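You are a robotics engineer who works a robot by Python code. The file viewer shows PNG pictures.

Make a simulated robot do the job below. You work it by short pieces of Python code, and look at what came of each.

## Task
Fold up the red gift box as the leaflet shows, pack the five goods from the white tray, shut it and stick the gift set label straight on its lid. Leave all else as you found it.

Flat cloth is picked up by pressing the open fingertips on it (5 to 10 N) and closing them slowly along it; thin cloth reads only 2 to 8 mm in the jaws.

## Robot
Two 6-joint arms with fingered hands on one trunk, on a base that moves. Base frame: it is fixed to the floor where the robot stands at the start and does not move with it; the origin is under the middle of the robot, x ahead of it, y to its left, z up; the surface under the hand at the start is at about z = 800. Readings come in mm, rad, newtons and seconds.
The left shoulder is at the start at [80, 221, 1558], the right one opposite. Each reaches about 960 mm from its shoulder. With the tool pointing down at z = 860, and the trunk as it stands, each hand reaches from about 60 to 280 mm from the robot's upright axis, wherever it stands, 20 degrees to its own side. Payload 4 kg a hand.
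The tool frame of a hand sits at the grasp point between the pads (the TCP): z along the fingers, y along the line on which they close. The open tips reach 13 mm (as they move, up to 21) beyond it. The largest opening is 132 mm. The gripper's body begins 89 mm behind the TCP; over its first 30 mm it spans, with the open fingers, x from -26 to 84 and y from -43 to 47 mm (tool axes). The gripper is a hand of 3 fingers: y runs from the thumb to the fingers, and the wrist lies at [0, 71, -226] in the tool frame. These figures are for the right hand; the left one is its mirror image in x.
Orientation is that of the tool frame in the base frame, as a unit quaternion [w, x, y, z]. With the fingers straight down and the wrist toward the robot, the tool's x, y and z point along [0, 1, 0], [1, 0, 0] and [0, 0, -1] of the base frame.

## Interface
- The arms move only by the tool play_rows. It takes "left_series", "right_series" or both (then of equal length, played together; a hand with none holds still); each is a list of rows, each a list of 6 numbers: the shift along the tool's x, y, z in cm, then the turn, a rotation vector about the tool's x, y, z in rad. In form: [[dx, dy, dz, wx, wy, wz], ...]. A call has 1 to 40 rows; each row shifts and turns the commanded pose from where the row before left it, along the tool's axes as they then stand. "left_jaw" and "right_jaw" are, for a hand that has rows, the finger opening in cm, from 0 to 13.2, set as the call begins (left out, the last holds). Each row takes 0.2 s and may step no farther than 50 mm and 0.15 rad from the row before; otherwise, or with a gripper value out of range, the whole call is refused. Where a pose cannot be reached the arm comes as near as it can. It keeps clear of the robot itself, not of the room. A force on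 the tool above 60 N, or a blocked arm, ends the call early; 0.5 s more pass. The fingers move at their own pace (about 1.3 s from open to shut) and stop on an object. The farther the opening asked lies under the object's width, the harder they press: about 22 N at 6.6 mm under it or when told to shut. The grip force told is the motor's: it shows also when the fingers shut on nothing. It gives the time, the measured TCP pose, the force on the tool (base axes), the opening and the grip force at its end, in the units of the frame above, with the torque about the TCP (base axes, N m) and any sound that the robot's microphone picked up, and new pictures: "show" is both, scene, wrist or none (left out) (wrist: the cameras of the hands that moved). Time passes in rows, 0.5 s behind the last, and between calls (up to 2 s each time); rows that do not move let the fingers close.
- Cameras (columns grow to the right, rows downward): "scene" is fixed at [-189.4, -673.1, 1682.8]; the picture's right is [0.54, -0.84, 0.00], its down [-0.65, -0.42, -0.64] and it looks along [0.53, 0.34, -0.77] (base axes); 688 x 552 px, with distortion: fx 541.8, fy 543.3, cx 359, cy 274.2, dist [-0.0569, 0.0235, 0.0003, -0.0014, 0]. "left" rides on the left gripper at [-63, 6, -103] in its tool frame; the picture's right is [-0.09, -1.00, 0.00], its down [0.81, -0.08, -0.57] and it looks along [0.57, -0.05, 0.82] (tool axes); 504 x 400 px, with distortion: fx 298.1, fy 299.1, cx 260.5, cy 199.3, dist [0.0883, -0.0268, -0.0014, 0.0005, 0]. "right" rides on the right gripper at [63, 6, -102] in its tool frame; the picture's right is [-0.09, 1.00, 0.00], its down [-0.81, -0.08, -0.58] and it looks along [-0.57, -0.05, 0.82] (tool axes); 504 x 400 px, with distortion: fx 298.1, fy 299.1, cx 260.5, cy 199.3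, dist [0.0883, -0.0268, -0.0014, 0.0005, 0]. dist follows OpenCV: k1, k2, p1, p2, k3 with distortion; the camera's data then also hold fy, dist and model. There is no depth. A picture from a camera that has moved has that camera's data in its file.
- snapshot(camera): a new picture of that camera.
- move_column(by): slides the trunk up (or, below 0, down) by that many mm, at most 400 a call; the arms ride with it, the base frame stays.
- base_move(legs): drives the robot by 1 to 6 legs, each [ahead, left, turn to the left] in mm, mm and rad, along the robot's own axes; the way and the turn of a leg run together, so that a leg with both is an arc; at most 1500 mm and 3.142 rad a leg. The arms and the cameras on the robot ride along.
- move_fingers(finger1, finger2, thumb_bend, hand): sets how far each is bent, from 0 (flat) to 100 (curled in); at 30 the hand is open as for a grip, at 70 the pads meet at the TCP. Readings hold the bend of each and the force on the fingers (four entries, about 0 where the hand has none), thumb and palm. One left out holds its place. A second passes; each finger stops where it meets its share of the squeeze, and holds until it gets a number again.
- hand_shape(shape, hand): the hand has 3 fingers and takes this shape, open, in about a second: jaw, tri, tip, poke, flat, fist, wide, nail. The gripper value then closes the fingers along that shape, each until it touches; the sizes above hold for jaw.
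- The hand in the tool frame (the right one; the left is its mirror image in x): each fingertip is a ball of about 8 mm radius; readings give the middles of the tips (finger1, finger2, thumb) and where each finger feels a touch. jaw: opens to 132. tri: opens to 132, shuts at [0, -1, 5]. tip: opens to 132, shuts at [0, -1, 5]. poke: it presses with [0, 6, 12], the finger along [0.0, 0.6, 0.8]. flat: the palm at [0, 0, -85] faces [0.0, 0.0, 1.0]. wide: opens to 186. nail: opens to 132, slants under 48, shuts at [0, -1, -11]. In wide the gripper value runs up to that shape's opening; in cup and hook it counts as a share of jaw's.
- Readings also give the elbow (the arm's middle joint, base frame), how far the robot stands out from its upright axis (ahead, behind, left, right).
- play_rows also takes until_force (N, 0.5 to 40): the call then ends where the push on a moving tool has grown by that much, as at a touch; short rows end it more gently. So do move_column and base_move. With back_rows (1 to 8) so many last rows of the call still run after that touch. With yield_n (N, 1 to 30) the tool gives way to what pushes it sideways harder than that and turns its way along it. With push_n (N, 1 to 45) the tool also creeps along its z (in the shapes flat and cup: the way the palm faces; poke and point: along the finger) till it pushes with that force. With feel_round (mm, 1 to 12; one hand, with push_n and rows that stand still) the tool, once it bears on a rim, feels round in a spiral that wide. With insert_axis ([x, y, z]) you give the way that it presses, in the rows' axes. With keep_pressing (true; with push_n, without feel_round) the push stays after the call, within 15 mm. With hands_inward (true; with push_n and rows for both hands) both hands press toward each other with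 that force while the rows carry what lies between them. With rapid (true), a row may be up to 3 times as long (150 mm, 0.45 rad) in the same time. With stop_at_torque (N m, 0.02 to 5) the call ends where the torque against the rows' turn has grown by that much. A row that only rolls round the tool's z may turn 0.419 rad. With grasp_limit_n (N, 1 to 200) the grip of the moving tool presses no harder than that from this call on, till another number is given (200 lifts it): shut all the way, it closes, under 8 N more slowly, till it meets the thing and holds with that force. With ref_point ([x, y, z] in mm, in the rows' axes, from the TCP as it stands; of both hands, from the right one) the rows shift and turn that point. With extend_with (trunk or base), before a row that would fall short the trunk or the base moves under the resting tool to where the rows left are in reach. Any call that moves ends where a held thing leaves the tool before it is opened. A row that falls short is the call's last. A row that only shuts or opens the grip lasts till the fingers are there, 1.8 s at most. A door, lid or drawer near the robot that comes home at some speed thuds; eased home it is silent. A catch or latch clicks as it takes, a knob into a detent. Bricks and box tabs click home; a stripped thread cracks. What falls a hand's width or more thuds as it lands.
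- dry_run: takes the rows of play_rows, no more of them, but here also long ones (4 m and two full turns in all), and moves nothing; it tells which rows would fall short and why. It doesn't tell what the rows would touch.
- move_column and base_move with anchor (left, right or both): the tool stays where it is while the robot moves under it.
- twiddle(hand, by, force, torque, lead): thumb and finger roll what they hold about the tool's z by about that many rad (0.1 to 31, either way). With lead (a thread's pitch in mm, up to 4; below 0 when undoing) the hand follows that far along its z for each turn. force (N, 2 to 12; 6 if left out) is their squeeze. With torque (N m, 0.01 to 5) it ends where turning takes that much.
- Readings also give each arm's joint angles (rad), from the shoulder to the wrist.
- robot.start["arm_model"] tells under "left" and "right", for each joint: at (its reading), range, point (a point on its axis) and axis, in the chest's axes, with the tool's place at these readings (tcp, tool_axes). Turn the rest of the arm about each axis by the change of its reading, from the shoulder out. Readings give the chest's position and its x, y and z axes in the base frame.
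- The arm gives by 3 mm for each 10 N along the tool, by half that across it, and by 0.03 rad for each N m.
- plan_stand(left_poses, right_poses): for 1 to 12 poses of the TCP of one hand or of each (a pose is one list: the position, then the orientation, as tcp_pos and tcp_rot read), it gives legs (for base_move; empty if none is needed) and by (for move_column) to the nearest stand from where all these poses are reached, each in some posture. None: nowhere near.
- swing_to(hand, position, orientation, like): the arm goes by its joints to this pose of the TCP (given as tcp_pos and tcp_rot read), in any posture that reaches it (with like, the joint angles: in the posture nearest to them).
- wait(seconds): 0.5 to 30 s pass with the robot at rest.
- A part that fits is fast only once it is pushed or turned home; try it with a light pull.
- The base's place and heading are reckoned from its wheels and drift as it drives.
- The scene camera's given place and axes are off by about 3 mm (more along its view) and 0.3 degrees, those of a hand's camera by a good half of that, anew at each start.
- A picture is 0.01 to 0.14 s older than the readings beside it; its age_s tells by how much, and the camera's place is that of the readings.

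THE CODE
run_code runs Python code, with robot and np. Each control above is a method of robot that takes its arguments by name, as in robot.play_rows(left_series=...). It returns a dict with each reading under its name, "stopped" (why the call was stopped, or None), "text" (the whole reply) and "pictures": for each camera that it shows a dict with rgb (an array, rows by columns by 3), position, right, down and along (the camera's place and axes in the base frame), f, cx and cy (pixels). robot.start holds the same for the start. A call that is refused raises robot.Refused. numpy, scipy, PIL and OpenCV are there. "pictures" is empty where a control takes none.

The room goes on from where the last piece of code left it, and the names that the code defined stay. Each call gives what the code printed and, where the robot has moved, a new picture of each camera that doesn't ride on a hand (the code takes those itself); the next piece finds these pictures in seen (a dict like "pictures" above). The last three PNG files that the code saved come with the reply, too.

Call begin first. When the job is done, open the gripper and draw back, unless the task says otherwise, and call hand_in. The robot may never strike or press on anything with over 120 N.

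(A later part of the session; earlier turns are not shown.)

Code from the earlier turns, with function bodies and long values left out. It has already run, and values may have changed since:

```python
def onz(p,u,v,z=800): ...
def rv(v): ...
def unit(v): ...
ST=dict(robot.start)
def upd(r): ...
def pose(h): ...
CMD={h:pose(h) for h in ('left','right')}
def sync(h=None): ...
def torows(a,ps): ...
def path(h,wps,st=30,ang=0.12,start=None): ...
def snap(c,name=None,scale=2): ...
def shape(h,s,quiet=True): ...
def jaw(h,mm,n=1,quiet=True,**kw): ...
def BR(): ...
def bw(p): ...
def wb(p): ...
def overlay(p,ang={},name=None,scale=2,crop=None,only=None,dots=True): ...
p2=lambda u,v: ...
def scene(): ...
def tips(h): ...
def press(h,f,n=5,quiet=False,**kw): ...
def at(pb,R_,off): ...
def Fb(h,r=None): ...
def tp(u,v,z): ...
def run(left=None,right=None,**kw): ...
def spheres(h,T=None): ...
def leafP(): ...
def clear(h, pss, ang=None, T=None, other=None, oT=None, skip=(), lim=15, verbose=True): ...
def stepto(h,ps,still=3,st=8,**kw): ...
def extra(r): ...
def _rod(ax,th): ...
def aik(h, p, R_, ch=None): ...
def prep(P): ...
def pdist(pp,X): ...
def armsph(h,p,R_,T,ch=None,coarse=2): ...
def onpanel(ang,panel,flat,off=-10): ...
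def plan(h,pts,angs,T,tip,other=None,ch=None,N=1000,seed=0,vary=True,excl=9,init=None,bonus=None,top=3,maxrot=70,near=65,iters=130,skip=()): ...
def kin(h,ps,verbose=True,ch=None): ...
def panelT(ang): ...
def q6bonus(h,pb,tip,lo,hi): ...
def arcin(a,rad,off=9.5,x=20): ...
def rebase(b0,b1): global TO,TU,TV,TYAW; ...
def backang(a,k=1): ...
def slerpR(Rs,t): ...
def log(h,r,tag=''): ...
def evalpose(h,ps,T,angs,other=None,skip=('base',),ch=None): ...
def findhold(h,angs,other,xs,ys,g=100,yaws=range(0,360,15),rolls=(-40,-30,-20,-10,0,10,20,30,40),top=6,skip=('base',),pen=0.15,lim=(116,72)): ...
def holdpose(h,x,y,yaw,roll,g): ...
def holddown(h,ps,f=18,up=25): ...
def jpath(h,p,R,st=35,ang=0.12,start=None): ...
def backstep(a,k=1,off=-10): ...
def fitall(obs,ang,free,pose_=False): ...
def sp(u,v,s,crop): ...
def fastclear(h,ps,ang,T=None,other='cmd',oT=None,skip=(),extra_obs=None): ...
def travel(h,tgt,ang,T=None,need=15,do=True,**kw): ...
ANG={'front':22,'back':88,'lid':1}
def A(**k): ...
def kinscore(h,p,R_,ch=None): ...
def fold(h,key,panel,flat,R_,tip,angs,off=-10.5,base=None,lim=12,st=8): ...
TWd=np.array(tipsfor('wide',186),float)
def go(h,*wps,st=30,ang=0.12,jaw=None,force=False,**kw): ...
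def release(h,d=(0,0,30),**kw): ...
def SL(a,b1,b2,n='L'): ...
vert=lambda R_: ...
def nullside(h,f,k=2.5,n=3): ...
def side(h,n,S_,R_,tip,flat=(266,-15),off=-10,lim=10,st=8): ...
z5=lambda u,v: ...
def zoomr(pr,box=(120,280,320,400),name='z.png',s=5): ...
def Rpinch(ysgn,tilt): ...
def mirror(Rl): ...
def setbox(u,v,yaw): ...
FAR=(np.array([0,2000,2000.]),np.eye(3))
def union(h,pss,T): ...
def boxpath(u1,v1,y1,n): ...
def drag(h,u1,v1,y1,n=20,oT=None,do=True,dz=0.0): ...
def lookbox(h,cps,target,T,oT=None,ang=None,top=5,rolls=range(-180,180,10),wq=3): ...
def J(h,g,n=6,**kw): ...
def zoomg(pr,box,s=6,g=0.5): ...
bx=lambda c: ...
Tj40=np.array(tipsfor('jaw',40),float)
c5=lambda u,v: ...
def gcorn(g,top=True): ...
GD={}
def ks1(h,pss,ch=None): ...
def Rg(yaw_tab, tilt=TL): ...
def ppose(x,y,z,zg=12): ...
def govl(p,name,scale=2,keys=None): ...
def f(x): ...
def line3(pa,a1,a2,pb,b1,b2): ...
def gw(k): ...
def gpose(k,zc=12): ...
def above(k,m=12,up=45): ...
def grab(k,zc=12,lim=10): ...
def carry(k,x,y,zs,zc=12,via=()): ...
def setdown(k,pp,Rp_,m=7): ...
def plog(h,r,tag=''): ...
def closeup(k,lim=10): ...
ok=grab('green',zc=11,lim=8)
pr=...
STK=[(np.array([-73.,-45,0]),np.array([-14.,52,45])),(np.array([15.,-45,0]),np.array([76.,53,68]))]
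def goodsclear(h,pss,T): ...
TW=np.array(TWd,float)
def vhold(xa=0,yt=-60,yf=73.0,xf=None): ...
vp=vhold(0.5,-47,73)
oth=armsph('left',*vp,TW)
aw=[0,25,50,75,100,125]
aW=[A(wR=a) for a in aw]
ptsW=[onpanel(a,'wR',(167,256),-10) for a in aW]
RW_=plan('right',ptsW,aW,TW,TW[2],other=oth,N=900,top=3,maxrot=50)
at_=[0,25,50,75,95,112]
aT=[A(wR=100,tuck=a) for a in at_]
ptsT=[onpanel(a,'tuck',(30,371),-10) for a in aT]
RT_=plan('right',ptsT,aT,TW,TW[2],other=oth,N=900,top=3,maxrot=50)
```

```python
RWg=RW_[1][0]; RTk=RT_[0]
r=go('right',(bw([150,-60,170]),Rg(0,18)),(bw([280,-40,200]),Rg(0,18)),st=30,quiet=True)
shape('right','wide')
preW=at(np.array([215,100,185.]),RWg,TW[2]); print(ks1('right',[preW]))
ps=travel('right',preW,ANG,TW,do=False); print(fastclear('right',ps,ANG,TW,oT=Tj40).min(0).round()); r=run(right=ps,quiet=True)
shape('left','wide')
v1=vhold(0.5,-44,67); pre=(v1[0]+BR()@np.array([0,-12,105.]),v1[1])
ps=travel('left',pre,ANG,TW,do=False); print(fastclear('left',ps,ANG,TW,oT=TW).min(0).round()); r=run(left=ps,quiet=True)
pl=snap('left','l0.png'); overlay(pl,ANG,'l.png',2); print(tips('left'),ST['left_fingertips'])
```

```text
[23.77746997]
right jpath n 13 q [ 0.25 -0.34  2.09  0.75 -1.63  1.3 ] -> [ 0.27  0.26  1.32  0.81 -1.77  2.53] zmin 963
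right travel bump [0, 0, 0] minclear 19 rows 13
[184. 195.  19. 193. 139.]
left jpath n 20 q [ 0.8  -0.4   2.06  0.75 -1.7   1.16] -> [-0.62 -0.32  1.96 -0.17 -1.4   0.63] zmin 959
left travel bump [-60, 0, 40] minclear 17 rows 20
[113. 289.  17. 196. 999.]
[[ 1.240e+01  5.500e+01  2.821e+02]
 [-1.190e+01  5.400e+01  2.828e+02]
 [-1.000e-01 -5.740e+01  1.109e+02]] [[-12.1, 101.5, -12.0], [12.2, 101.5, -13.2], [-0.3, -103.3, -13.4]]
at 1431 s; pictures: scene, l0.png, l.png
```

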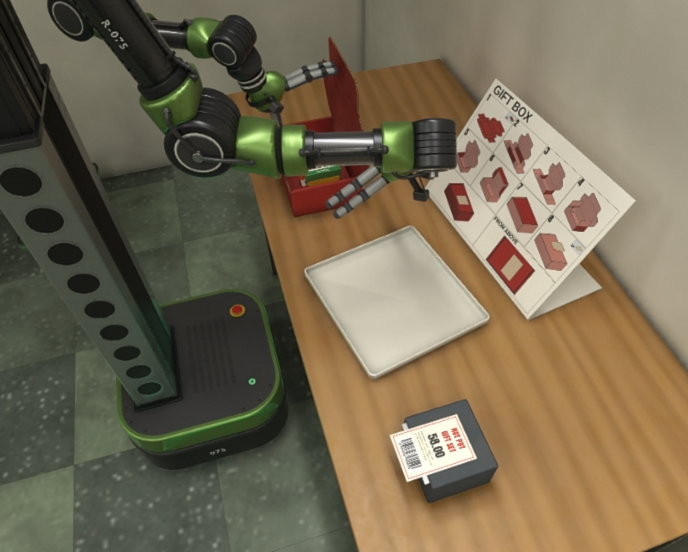

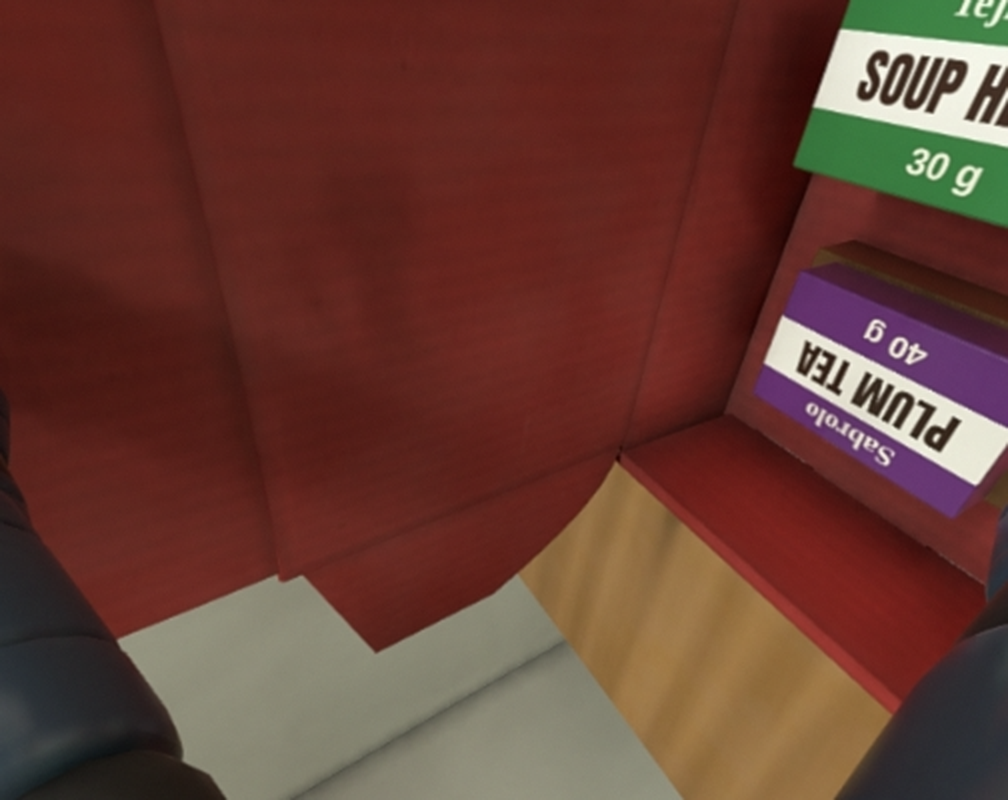

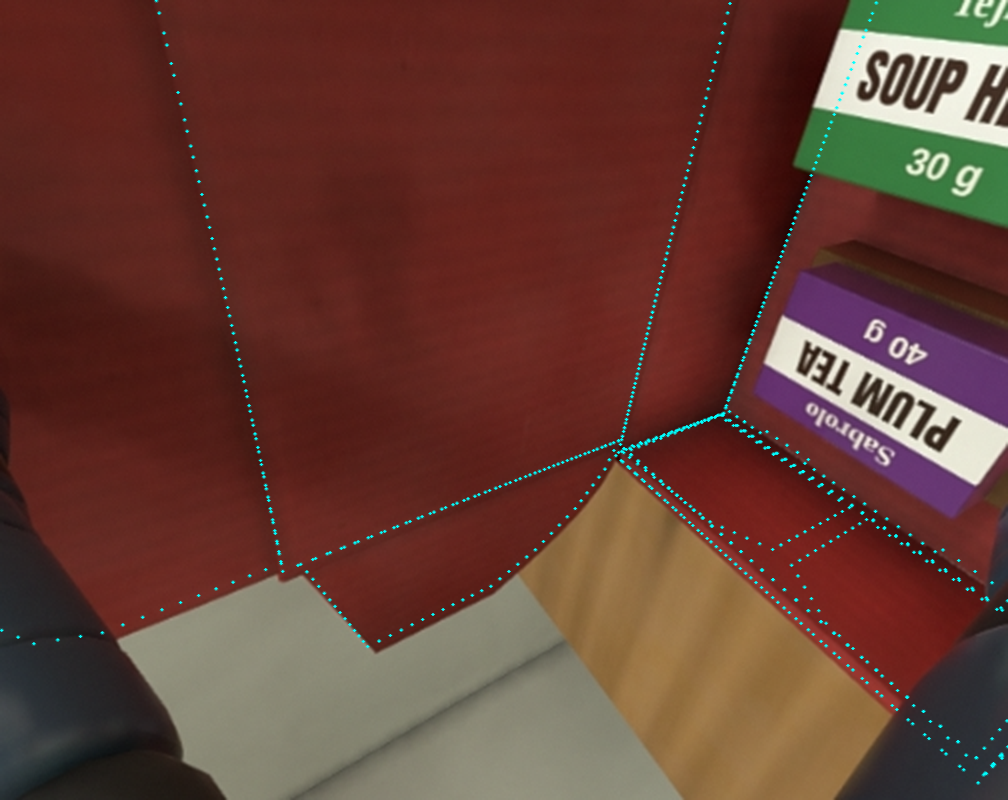

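```python
def vdown(h,xa,f=20):
    v1=vhold(xa,-44,67); v2=vhold(xa,-45,73.5)
    r=go(h,(v1[0]+[0,0,75],v1[1]),(v1[0]+[0,0,8],v1[1]),st=8,until_force=2.5,quiet=True); plog(h,r,'down'); print(tips(h).tolist())
    if r['stopped']: return False
    r=stepto(h,(v2[0]+[0,0,7],v2[1])); plog(h,r,'lean'); print(tips(h).tolist())
    pp=path(h,[(v2[0]+[0,0,-6],v2[1])],4); r=upd(robot.play_rows(until_force=3,**{h+'_series':torows(CMD[h],pp)})); sync(h)
    r=press(h,f,n=8,quiet=True,insert_axis=[float(x) for x in v2[1].T@np.array([0,0,-1.])]); plog(h,r,'hold'); print(tips(h).tolist()); return True
vdown('left',-0.5)
pl=snap('left','l0.png'); overlay(pl,ANG,'l.png',2)
p=scene(); overlay(p,ANG,'s.png',4,(200,20,440,260))
```

```text
down F [ 0.2  0.2 -1. ] ff [0.1, 0.1, 0.1] gap 184.9 tcp [-1.9 23.  94.1]  
[[10.3, 68.0, 185.9], [-14.0, 67.0, 186.5], [-1.7, -44.4, 14.6]]
lean F [-0.3 -0.6  0.5] ff [0.3, 0.1, 0.0] gap 185.0 tcp [-1.3 24.  89.4]  
[[10.3, 73.1, 179.1], [-14.0, 72.1, 179.7], [-0.6, -46.7, 13.0]]
hold F [-2.3 -0.6 17.2] ff [0.3, 0.4, 18.7] gap 184.6 tcp [-0.1 26.2 83.5]  
[[11.5, 78.0, 172.6], [-12.2, 77.4, 172.2], [0.1, -46.9, 10.4]]
at 1439 s; pictures: scene, l0.png, l.png, s.png
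```

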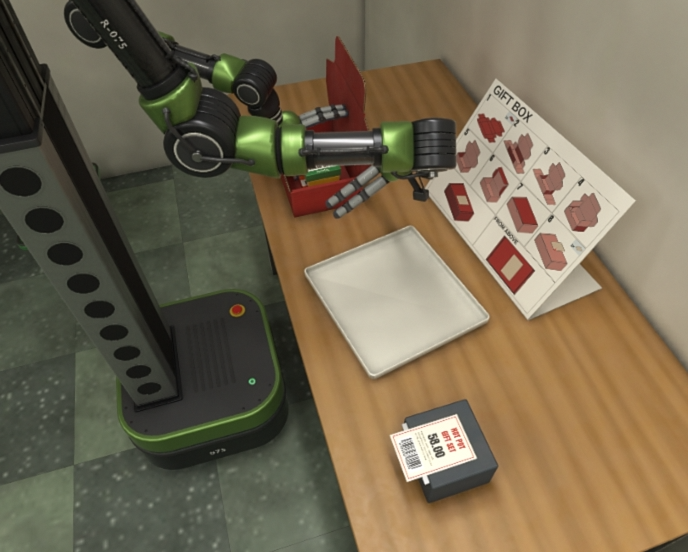

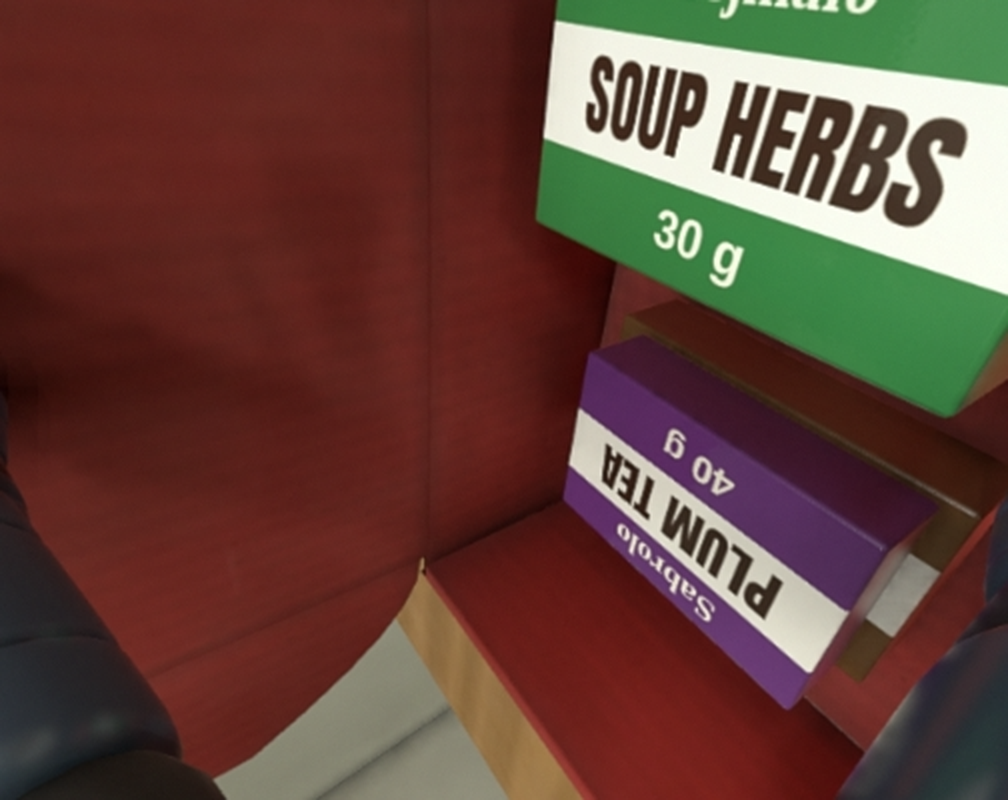

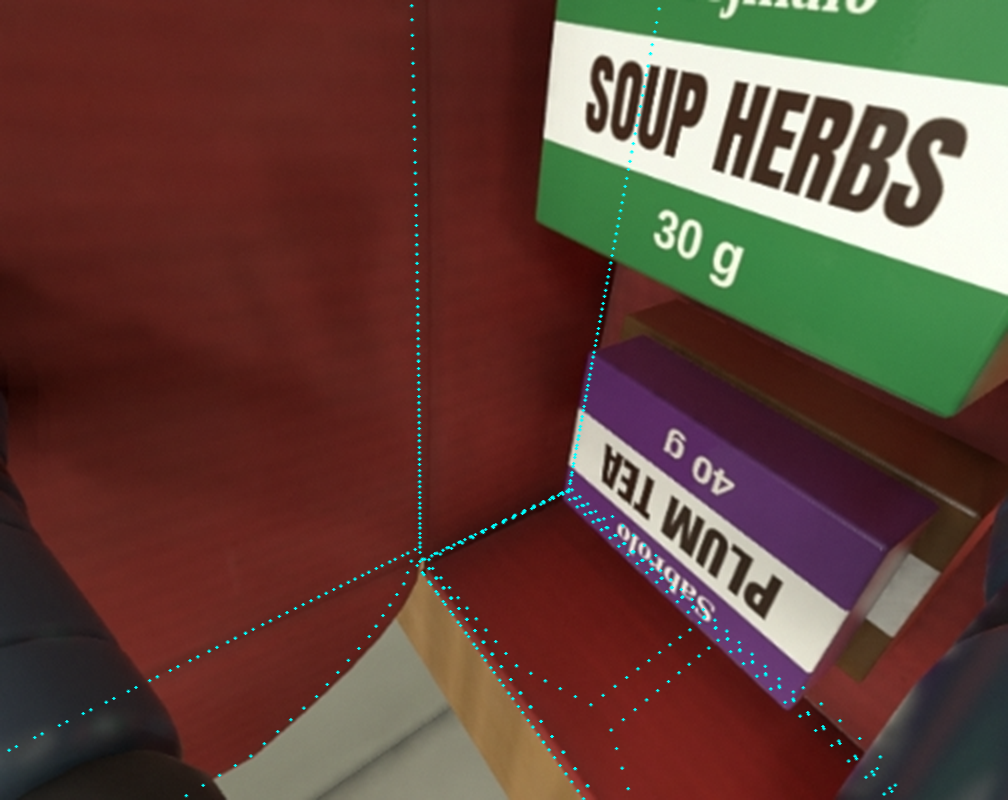

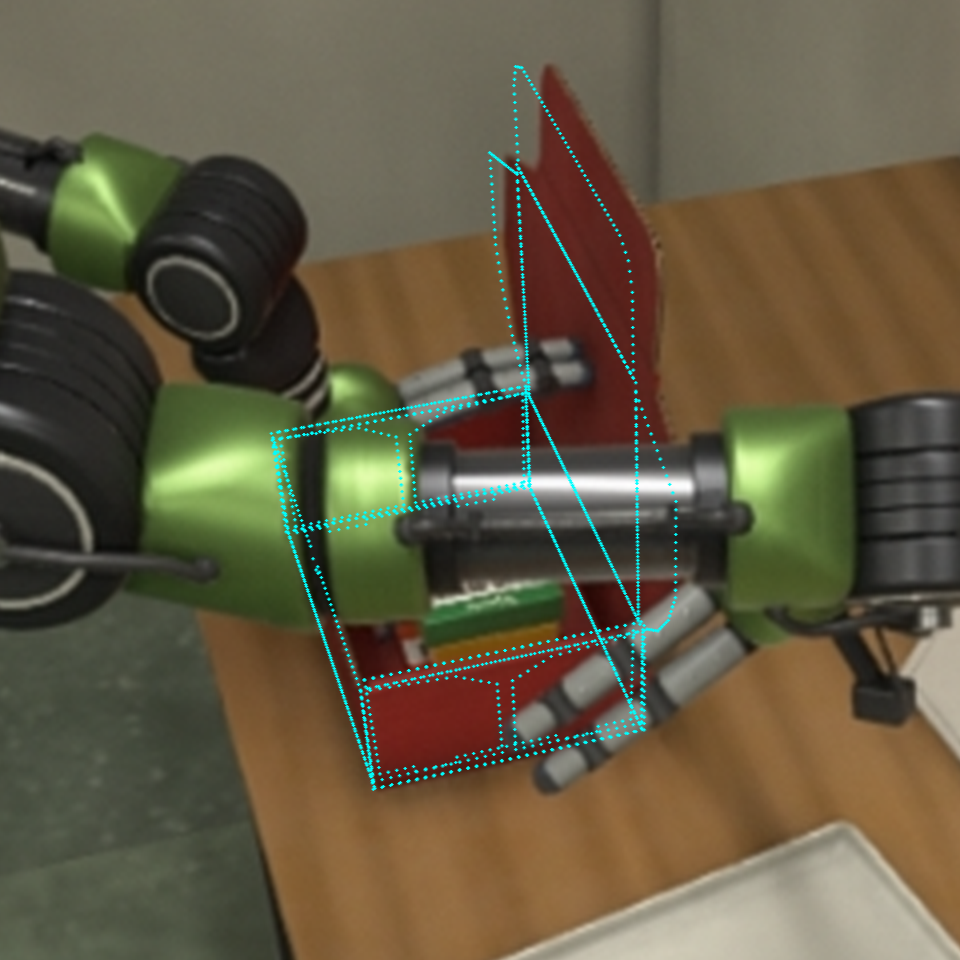

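```python
ANG['lid']=-2.7
def flapfold(h,key,flat,R_,angs,off=-10,lim=9,tip=None):
    tip=TW[2] if tip is None else tip; o='left' if h=='right' else 'right'
    for a in angs:
        an=A(**{key:a}); r=stepto(h,at(onpanel(an,key,flat,off),R_,tip),still=2)
        print(a,'tip',tips(h)[2],'F',Fb(h,r).round(1),'ff',ST[h+'_finger forces'][4],'oF',Fb(o,r).round(1),'off',[ST[o+'_finger forces'][i] for i in (0,1,4)],r.get('heard',''),(r['stopped'] or '')[:60])
        if r['stopped'] or np.linalg.norm(Fb(h,r))>lim: raise Exception('aborted')
    return an
r=stepto('right',at(onpanel(ANG,'wR',(167,256),-16),RWg,TW[2]))
an=flapfold('right','wR',(167,256),RWg,[0,10,20,32,45,58,70,82,94,106,116,124])
pr=snap('right','r0.png'); overlay(pr,an,'r.png',2)
```

```text
0 tip [164.5  99.6 173.6] F [ 0.   0.2 -0.3] ff 0.0 oF [-2.1 -2.9 20. ] off [0.2, 0.4, 20.0]  
10 tip [166.1  91.7 175.1] F [-0.4  1.   0.7] ff 1.1 oF [-1.8 -3.8 19.8] off [0.5, 0.9, 20.3]  
20 tip [166.8  80.5 174.8] F [-0.2  1.9 -0.6] ff 1.7 oF [-1.4 -5.7 19.9] off [2.1, 0.3, 19.5]  
32 tip [164.8  70.4 177.4] F [-0.   2.6 -0.3] ff 2.1 oF [-1.5 -6.7 20. ] off [0.3, 1.6, 20.2]  
45 tip [158.3  58.5 177.4] F [ 1.1  2.3 -0.8] ff 2.6 oF [-2.1 -6.2 20.2] off [0.3, 2.4, 19.9]  
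58 tip [150.2  49.4 177.6] F [ 1.1  2.4 -1.2] ff 2.4 oF [-1.9 -6.2 20.2] off [2.6, 0.4, 19.6]  
70 tip [143.3  43.6 177.8] F [ 2.2  2.2 -0.5] ff 2.7 oF [-2.  -5.7 20.2] off [0.3, 2.0, 19.8]  
82 tip [131.7  38.  178.6] F [ 2.5  1.2 -0.2] ff 2.4 oF [-2.4 -5.4 20.3] off [0.6, 1.6, 20.6]  
94 tip [120.7  35.4 177.7] F [2.3 0.7 0.2] ff 2.0 oF [-1.8 -4.4 19.5] off [0.6, 0.7, 19.7]  
106 tip [109.4  32.7 177.7] F [ 2.  -0.3  0.1] ff 1.7 oF [-2.2 -3.7 19.3] off [0.0, 0.0, 18.7]  
116 tip [ 97.9  37.5 177.2] F [ 1.8 -0.8 -0.2] ff 1.9 oF [-2.  -3.4 19.1] off [0.0, 0.1, 18.9]  
124 tip [ 90.1  39.1 176.9] F [ 1.7 -0.6 -0.3] ff 1.9 oF [-2.  -3.4 19.2] off [0.0, 0.0, 19.0]
at 1458 s; pictures: scene, r0.png, r.png
```

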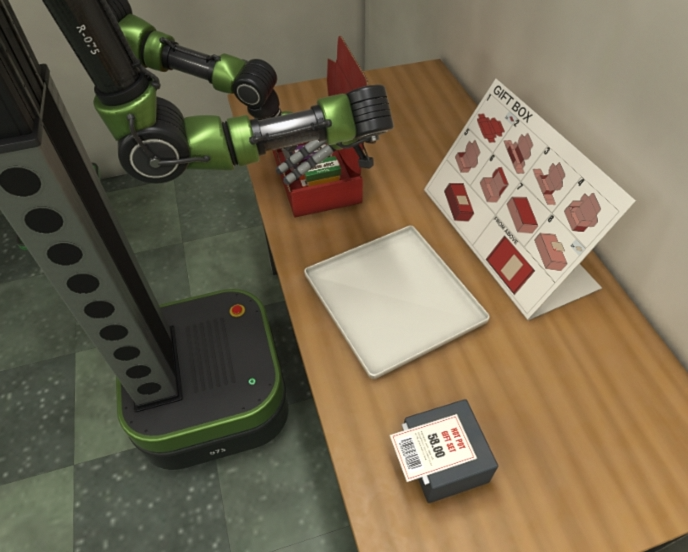

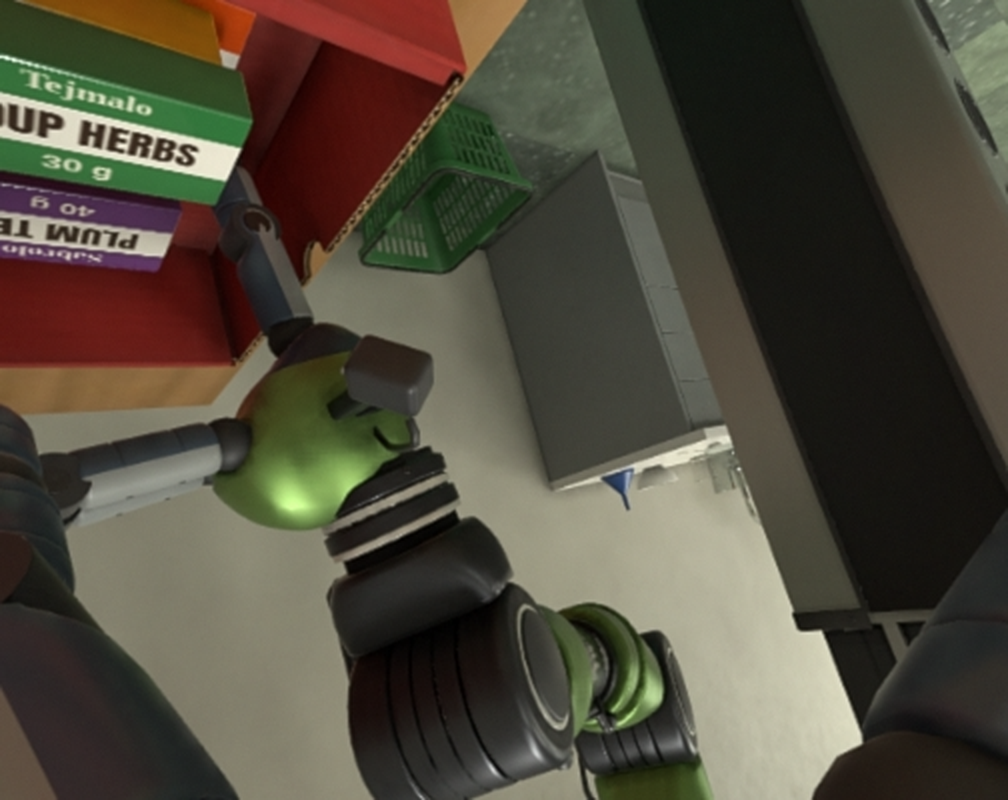

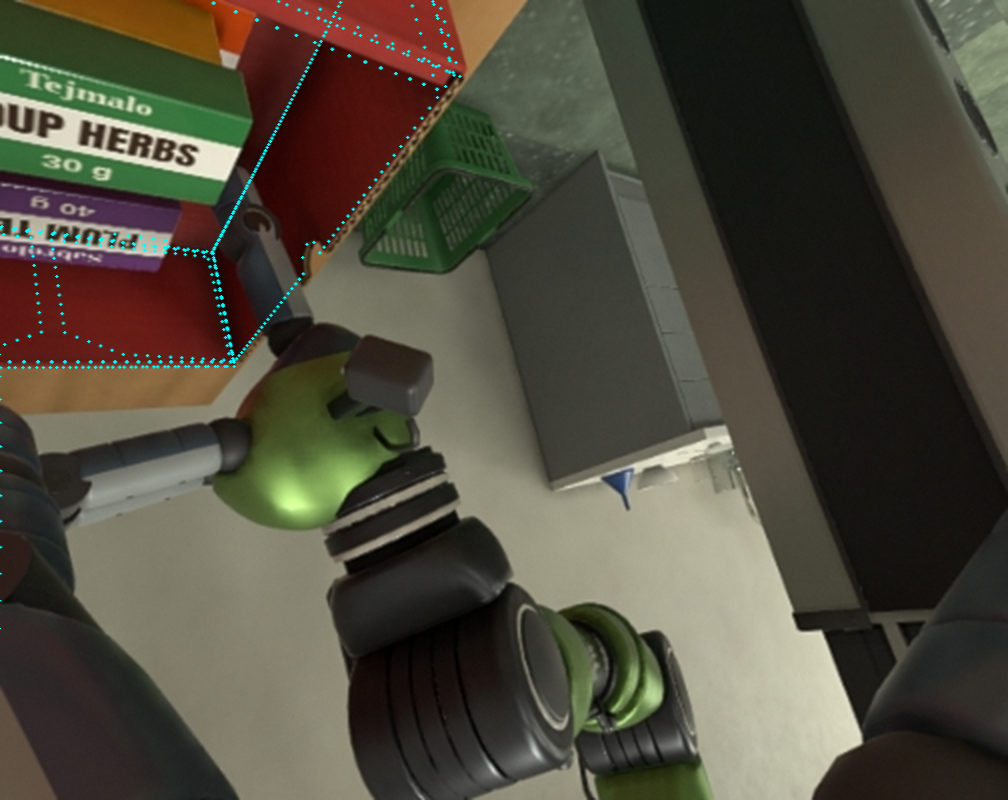

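```python
r=upd(robot.wait(seconds=10)); plog('right',r)
an=flapfold('right','wR',(167,256),RWg,[116,108,100,92,84,74])
p_,R_=CMD['right']; r=go('right',(p_+BR()@np.array([45.,0,40]),R_),st=15,quiet=True)
tk0=at(onpanel(A(wR=100),'tuck',(30,371),-24),RTk[0],TW[2])
ps=travel('right',tk0,A(wR=100),TW,do=False); print(fastclear('right',ps,A(wR=100),TW,oT=TW).min(0).round())
pr=snap('right','r0.png'); overlay(pr,A(wR=100),'r.png',2)
p=scene(); overlay(p,A(wR=100),'s.png',4,(200,20,440,260))
```

```text
F [ 1.2 -0.7 -0.2] ff [0.1, 0.1, 0.9] gap 183.3 tcp [155.3 -41.2 187.5]  
116 tip [ 98.2  33.9 178.5] F [ 1.1 -0.6 -0. ] ff 0.6 oF [-1.7 -3.1 19. ] off [0.0, 0.1, 19.1]  
108 tip [106.9  33.9 176.2] F [ 0.6 -0.4  0. ] ff 0.8 oF [-1.6 -3.3 19.1] off [0.0, 0.0, 18.9]  
100 tip [113.   34.1 177.6] F [ 0.5 -0.1 -0. ] ff 0.4 oF [-1.6 -3.1 18.9] off [0.0, 0.0, 19.0]  
92 tip [121.1  32.8 176.9] F [ 0.2  0.1 -0.2] ff 0.0 oF [-1.6 -3.3 18.8] off [0.0, 0.0, 19.0]  
84 tip [128.8  35.1 177.2] F [ 0.1 -0.2 -0.1] ff 0.0 oF [-1.6 -3.4 19. ] off [0.0, 0.1, 19.1]  
74 tip [137.6  39.8 176.7] F [ 0.2  0.3 -0. ] ff 0.1 oF [-1.6 -3.1 19.2] off [0.0, 0.1, 19.2]  
right jpath n 53 q [ 0.23  0.07  1.66  0.84 -1.84  2.67] -> [-0.16  0.31  1.62  0.71 -1.72 -2.58] zmin 1004
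right travel bump [0, 0, 60] minclear 14 rows 53
[226. 166.  14. 103. 192.]
at 1478 s; pictures: scene, r0.png, r.png, s.png
```

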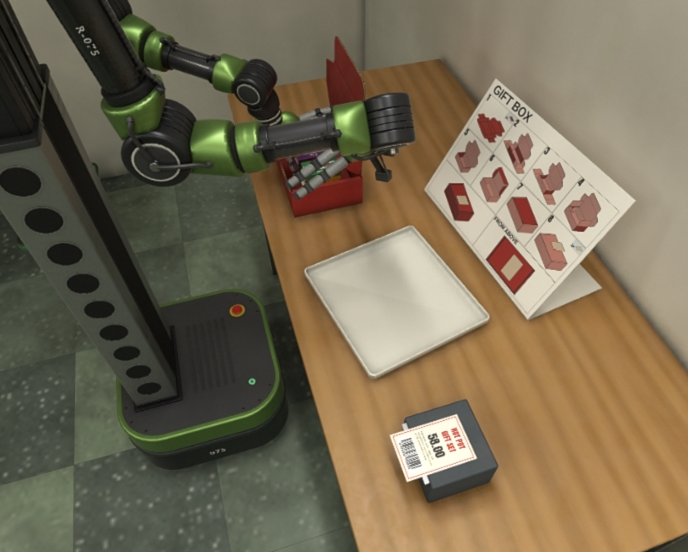

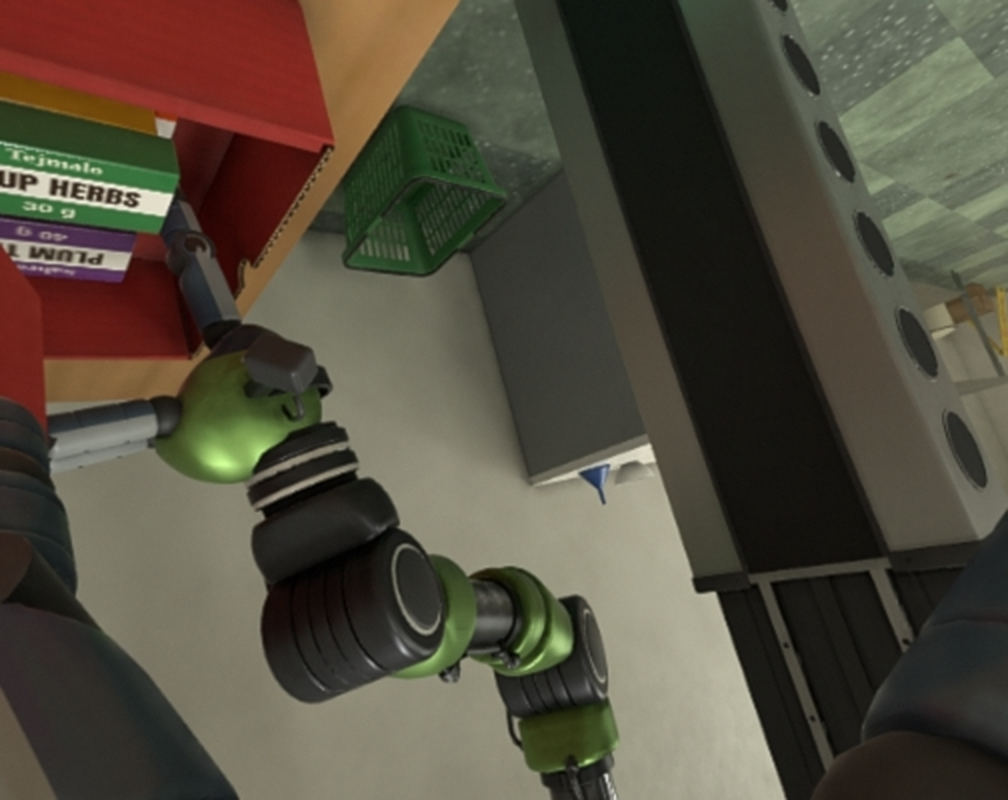

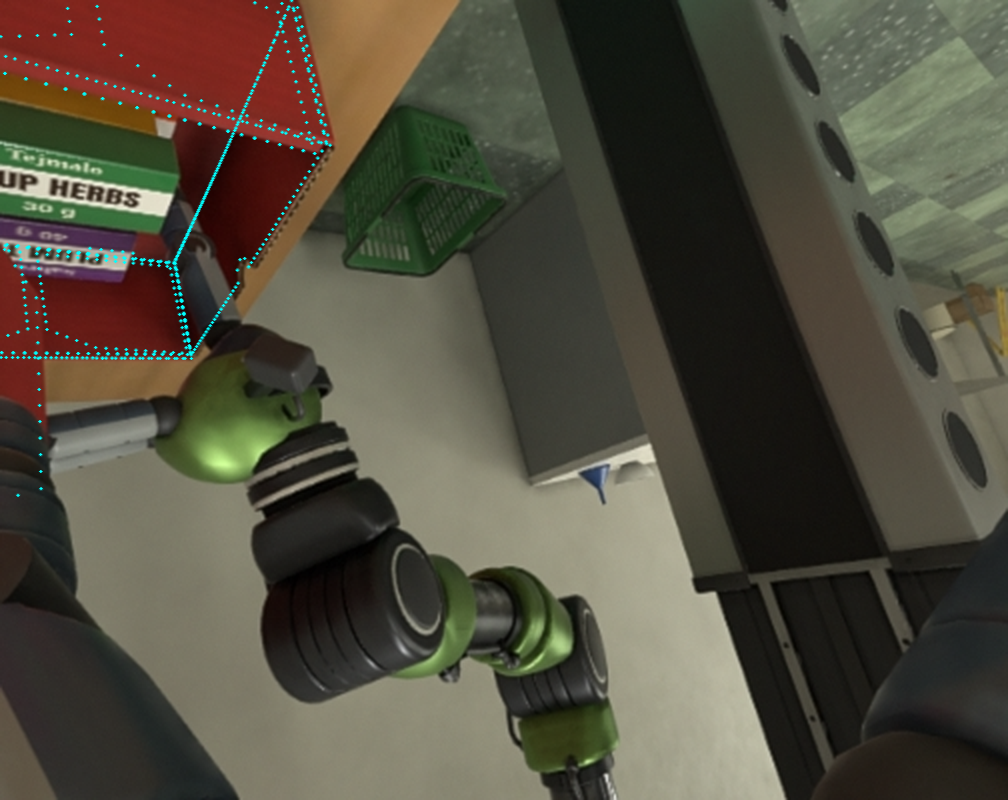

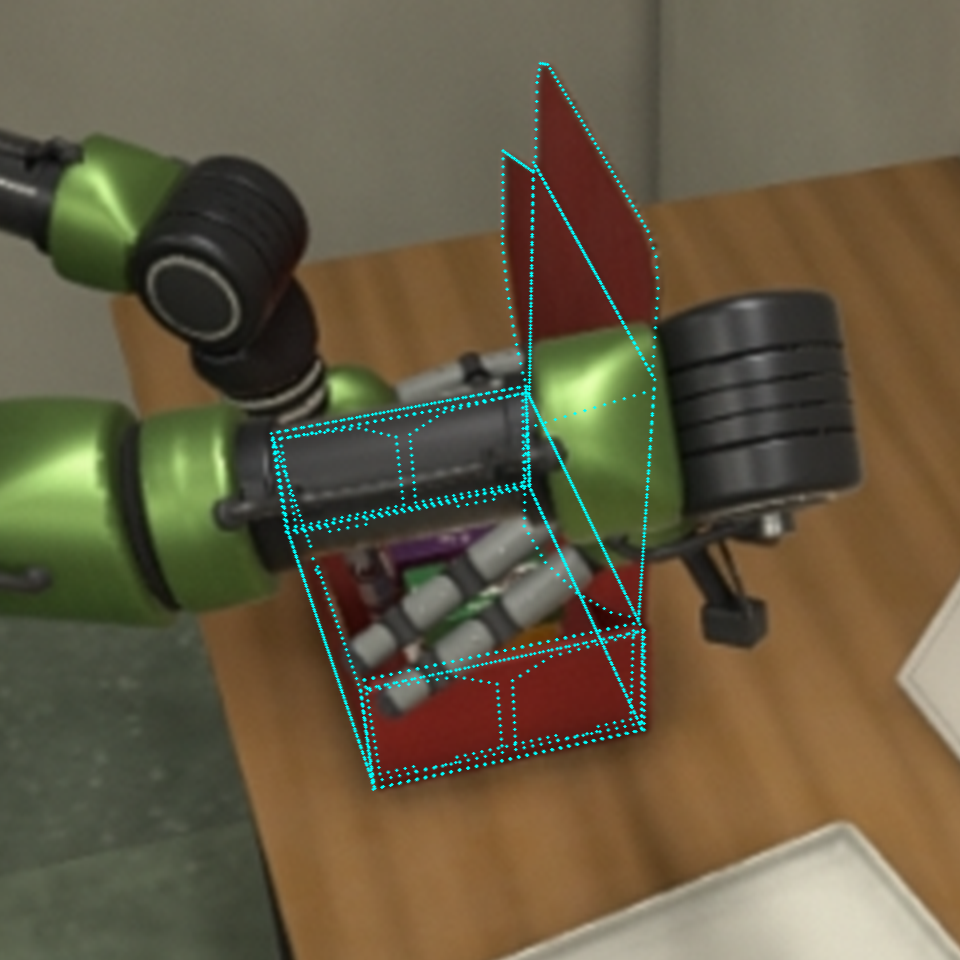

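```python
r=stepto('right',at(onpanel(A(wR=80),'wR',(167,256),-14),RWg,TW[2]),st=12)
an=flapfold('right','wR',(167,256),RWg,[95,110,122,131])
r=upd(robot.wait(seconds=10)); plog('right',r)
an=flapfold('right','wR',(167,256),RWg,[120,112,106,100,94,84])
p_,R_=CMD['right']; r=go('right',(p_+BR()@np.array([45.,0,40]),R_),st=15,quiet=True)
ANG['wR']=101
oth=armsph('left',*pose('left'),TW)
aT=[A(tuck=a) for a in at_]; ptsT=[onpanel(a,'tuck',(30,371),-10) for a in aT]
RT_=plan('right',ptsT,aT,TW,TW[2],other=oth,N=200,top=3,maxrot=40,init=RWg)
for R_ in RT_: print(aik('right',*at(ptsT[0],R_[0],TW[2]))[0].round(2),aik('right',*at(ptsT[-1],R_[-1],TW[2]))[0].round(2))
```

```text
95 tip [119.1  33.  176.3] F [ 0.1  0.1 -0.2] ff 0.0 oF [-1.9 -2.9 19.1] off [0.0, 0.0, 19.1]  
110 tip [106.1  35.1 177. ] F [ 0.4 -0.   0.2] ff 0.5 oF [-1.7 -3.1 19.1] off [0.0, 0.0, 19.0]  
122 tip [ 91.9  40.  178.4] F [ 1.  -0.4 -0.1] ff 1.2 oF [-2.  -3.2 18.8] off [0.1, 0.0, 18.9]  
131 tip [ 84.7  42.4 176. ] F [ 1.4 -0.7  0.2] ff 1.5 oF [-1.8 -3.2 18.8] off [0.0, 0.0, 18.9]  
 F [ 1.  -0.8 -0.2] ff [0.0, 0.1, 1.3] gap 186.1 tcp [150.3 -37.8 186.4]  
120 tip [ 95.3  37.7 178.2] F [ 0.6 -0.8 -0. ] ff 0.8 oF [-1.5 -3.4 18.9] off [0.1, 0.0, 18.9]  
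112 tip [102.6  35.2 177.3] F [ 0.2 -0.6  0.2] ff 0.8 oF [-1.7 -2.9 19. ] off [0.0, 0.0, 18.9]  
106 tip [106.4  34.3 177.9] F [0.  0.  0.5] ff 0.4 oF [-1.6 -2.8 18.9] off [0.0, 0.1, 19.0]  
100 tip [113.8  32.3 174.1] F [-0.2 -0.1 -0.1] ff 0.0 oF [-1.5 -3.2 19.1] off [0.1, 0.0, 19.0]  
94 tip [120.   32.9 177.6] F [-0.1 -0.1 -0.1] ff 0.1 oF [-1.5 -2.8 18.6] off [0.1, 0.1, 19.0]  
84 tip [129.6  36.6 177.5] F [ 0.4 -0.1 -0.2] ff 0.1 oF [-1.6 -2.7 18.8] off [0.1, 0.0, 19.0]  
score 28.4 {'kin': 25.9, 'table': 224.2, 'leaf': 212.4, 'box': 25.9, 'other': 41.1} z [-0.28 -0.53 -0.8 ] [-0.28 -0.53 -0.8 ] y [ 0.86 -0.52  0.05] [ 0.86 -0.52  0.05] thumb [-0.69 -0.18 -0.7 ] [-0.69 -0.18 -0.7 ]
score 28.3 {'kin': 25.0, 'table': 221.9, 'leaf': 211.2, 'box': 26.0, 'other': 41.0} z [-0.29 -0.58 -0.76] [-0.31 -0.54 -0.79] y [ 0.85 -0.53  0.07] [ 0.84 -0.53  0.04] thumb [-0.7  -0.21 -0.69] [-0.71 -0.17 -0.69]
score 28.1 {'kin': 26.4, 'table': 197.0, 'leaf': 212.1, 'box': 25.6, 'other': 41.1} z [-0.23 -0.49 -0.84] [-0.31 -0.4  -0.86] y [ 0.88 -0.48  0.04] [ 0.88 -0.47 -0.1 ] thumb [-0.66 -0.17 -0.73] [-0.73 -0.09 -0.68]
[[-0.11  0.3   1.55  0.89 -1.74  2.68]] [[-0.13  0.09  1.63  0.88 -1.64  2.6 ]]
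[[-0.1   0.31  1.51  0.91 -1.75  2.73]] [[-0.12  0.08  1.63  0.9  -1.63  2.61]]
[[-0.12  0.3   1.57  0.86 -1.74  2.63]] [[-0.1   0.03  1.67  0.93 -1.56  2.4 ]]
at 1506 s; pictures: scene
```

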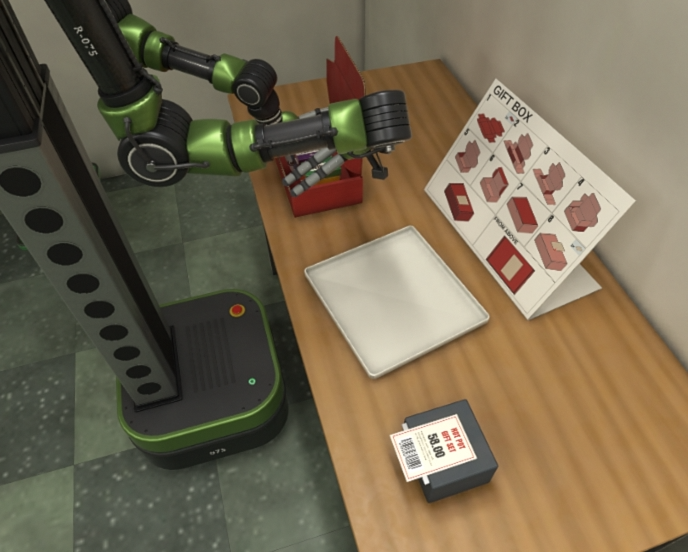

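```python
RTk=RT_[0][0]
tk0=at(onpanel(ANG,'tuck',(30,371),-22),RTk,TW[2]); tk00=(tk0[0]+BR()@np.array([40,10,45.]),RTk)
ps=travel('right',tk00,ANG,TW,do=False); print(fastclear('right',ps,ANG,TW,oT=TW).min(0).round()); r=run(right=ps,quiet=True)
r=stepto('right',tk0,st=12)
an=flapfold('right','tuck',(30,371),RTk,[0,10,22,35,48,60,72,84,95,103,109])
pl=snap('left','l0.png'); 
p=scene(); overlay(p,an,'s.png',4,(200,20,440,260))
r=upd(robot.wait(seconds=1))
an=flapfold('right','tuck',(30,371),RTk,[98,88,80,72,64,54])
```

```text
right jpath n 7 q [ 0.21  0.06  1.68  0.84 -1.83  2.69] -> [-0.02  0.38  1.56  0.92 -1.86  2.71] zmin 1042
right travel bump [0, 0, 30] minclear 19 rows 7
[250. 221.  19. 140. 231.]
0 tip [ 31.1 104.5 288.7] F [-0.3 -0.1  0.3] ff 0.0 oF [-1.2 -3.3 19.2] off [0.0, 0.0, 19.3]  
10 tip [ 29.2  96.2 291. ] F [ 0.1  0.3 -0.1] ff 0.3 oF [-1.1 -4.  19.5] off [0.5, 0.2, 19.4]  
22 tip [ 30.1  81.5 291.1] F [-1.5  2.4  0.7] ff 2.8 oF [-0.1 -8.1 20.7] off [0.5, 5.3, 22.0]  
35 tip [ 29.2  70.7 290.3] F [-2.1  3.8  1.8] ff 4.2 oF [  0.4 -10.2  20.7] off [2.6, 5.1, 22.4]  
48 tip [ 29.2  61.8 285.5] F [-0.3  3.9  3.6] ff 4.9 oF [ -0.  -10.4  20.8] off [0.8, 6.8, 21.6]  
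60 tip [ 30.   51.7 277.9] F [-0.8  2.8  5.8] ff 5.5 oF [ 0.1 -8.8 20.4] off [2.3, 4.3, 21.9]  
72 tip [ 28.2  43.7 268.8] F [0.1 1.8 5.6] ff 5.0 oF [-0.8 -7.6 19.1] off [2.1, 1.7, 19.0]  
84 tip [ 29.3  37.7 256.9] F [-0.3  1.4  5. ] ff 5.0 oF [-0.8 -6.6 19.3] off [0.0, 4.0, 20.4]  
95 tip [ 29.6  35.6 245.4] F [0.5 2.  4.8] ff 4.7 oF [-1.1 -6.2 19.9] off [4.6, 0.4, 21.7]  
103 tip [ 27.8  36.1 238. ] F [1.9 0.7 4.4] ff 4.5 oF [-1.8 -5.  19.6] off [0.7, 1.3, 19.3]  
109 tip [ 30.3  30.1 229.9] F [-0.9  1.4  4.6] ff 4.3 oF [-0.8 -6.2 20.1] off [2.4, 0.6, 20.8]  
98 tip [ 27.4  30.9 236.7] F [ 0.2 -0.4  2.1] ff 2.5 oF [-1.2 -2.6 18.5] off [0.5, 0.1, 18.8]  
88 tip [ 30.2  35.8 249. ] F [ 0.  -0.1  1. ] ff 1.7 oF [-0.8 -3.  18.7] off [0.0, 0.0, 18.7]  
80 tip [ 29.4  40.  256.3] F [0.  0.2 0.6] ff 0.9 oF [-1.2 -3.  18.8] off [0.0, 0.1, 19.1]  
72 tip [ 28.4  41.5 263.7] F [-0.1 -0.2  0.4] ff 0.1 oF [-1.1 -3.  19. ] off [0.0, 0.0, 19.1]  
64 tip [ 29.3  45.8 270. ] F [-0.2  0.2  0.3] ff 0.1 oF [-1.2 -2.5 19. ] off [0.0, 0.1, 19.1]  
54 tip [ 28.6  52.8 277.3] F [0.2 0.2 0.1] ff 0.0 oF [-1.2 -2.7 19. ] off [0.0, 0.1, 19.2]
at 1536 s; pictures: scene, l0.png, s.png
```

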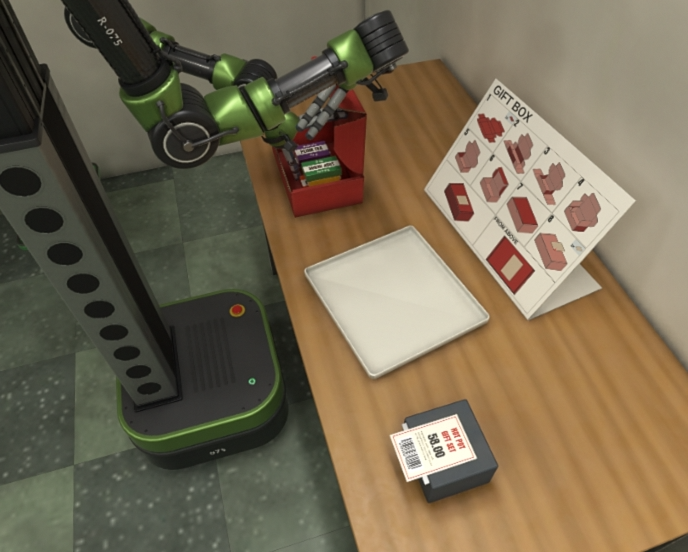

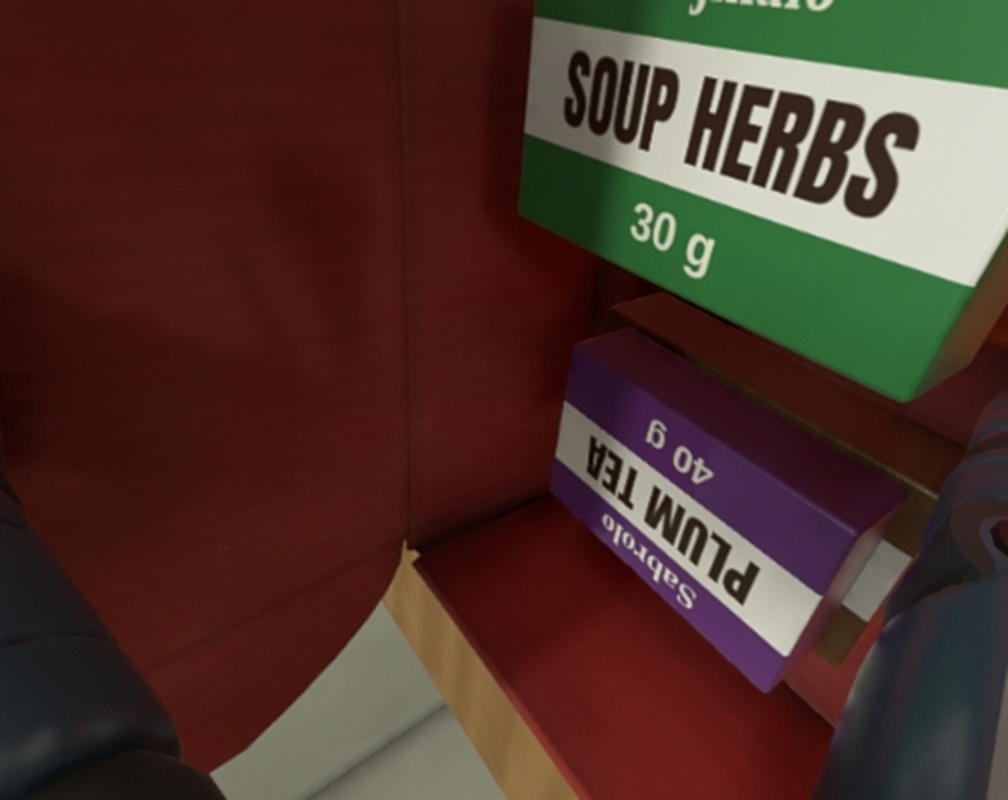

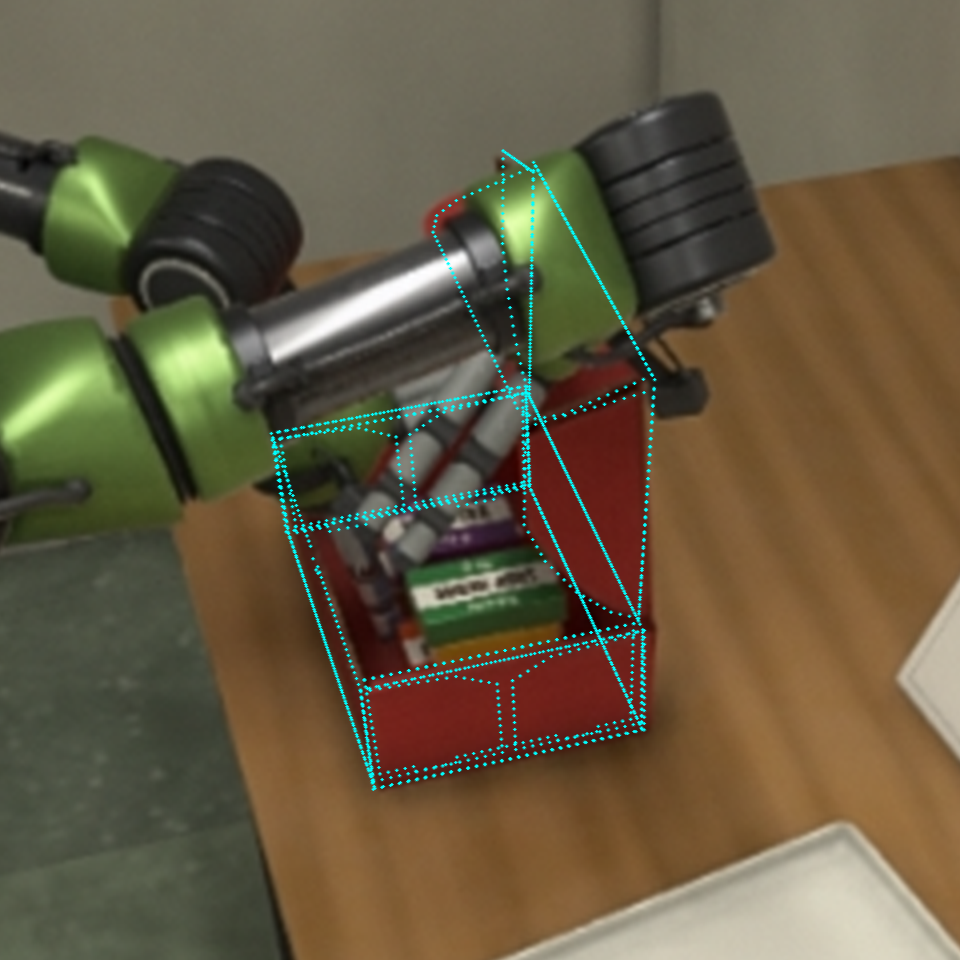

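```python
ANG['tuck']=72
p_,R_=CMD['right']; r=go('right',(p_+BR()@np.array([20.,0,25]),R_),(p_+BR()@np.array([140.,-20,10]),R_),st=20,quiet=True)
pl=snap('left','l0.png'); overlay(pl,ANG,'l.png',2)
pr=snap('right'); overlay(pr,ANG,'r.png',2)
p=scene(); overlay(p,ANG,'s.png',4,(200,20,440,260))
```

```text
at 1539 s; pictures: scene, l.png, r.png, s.png
```

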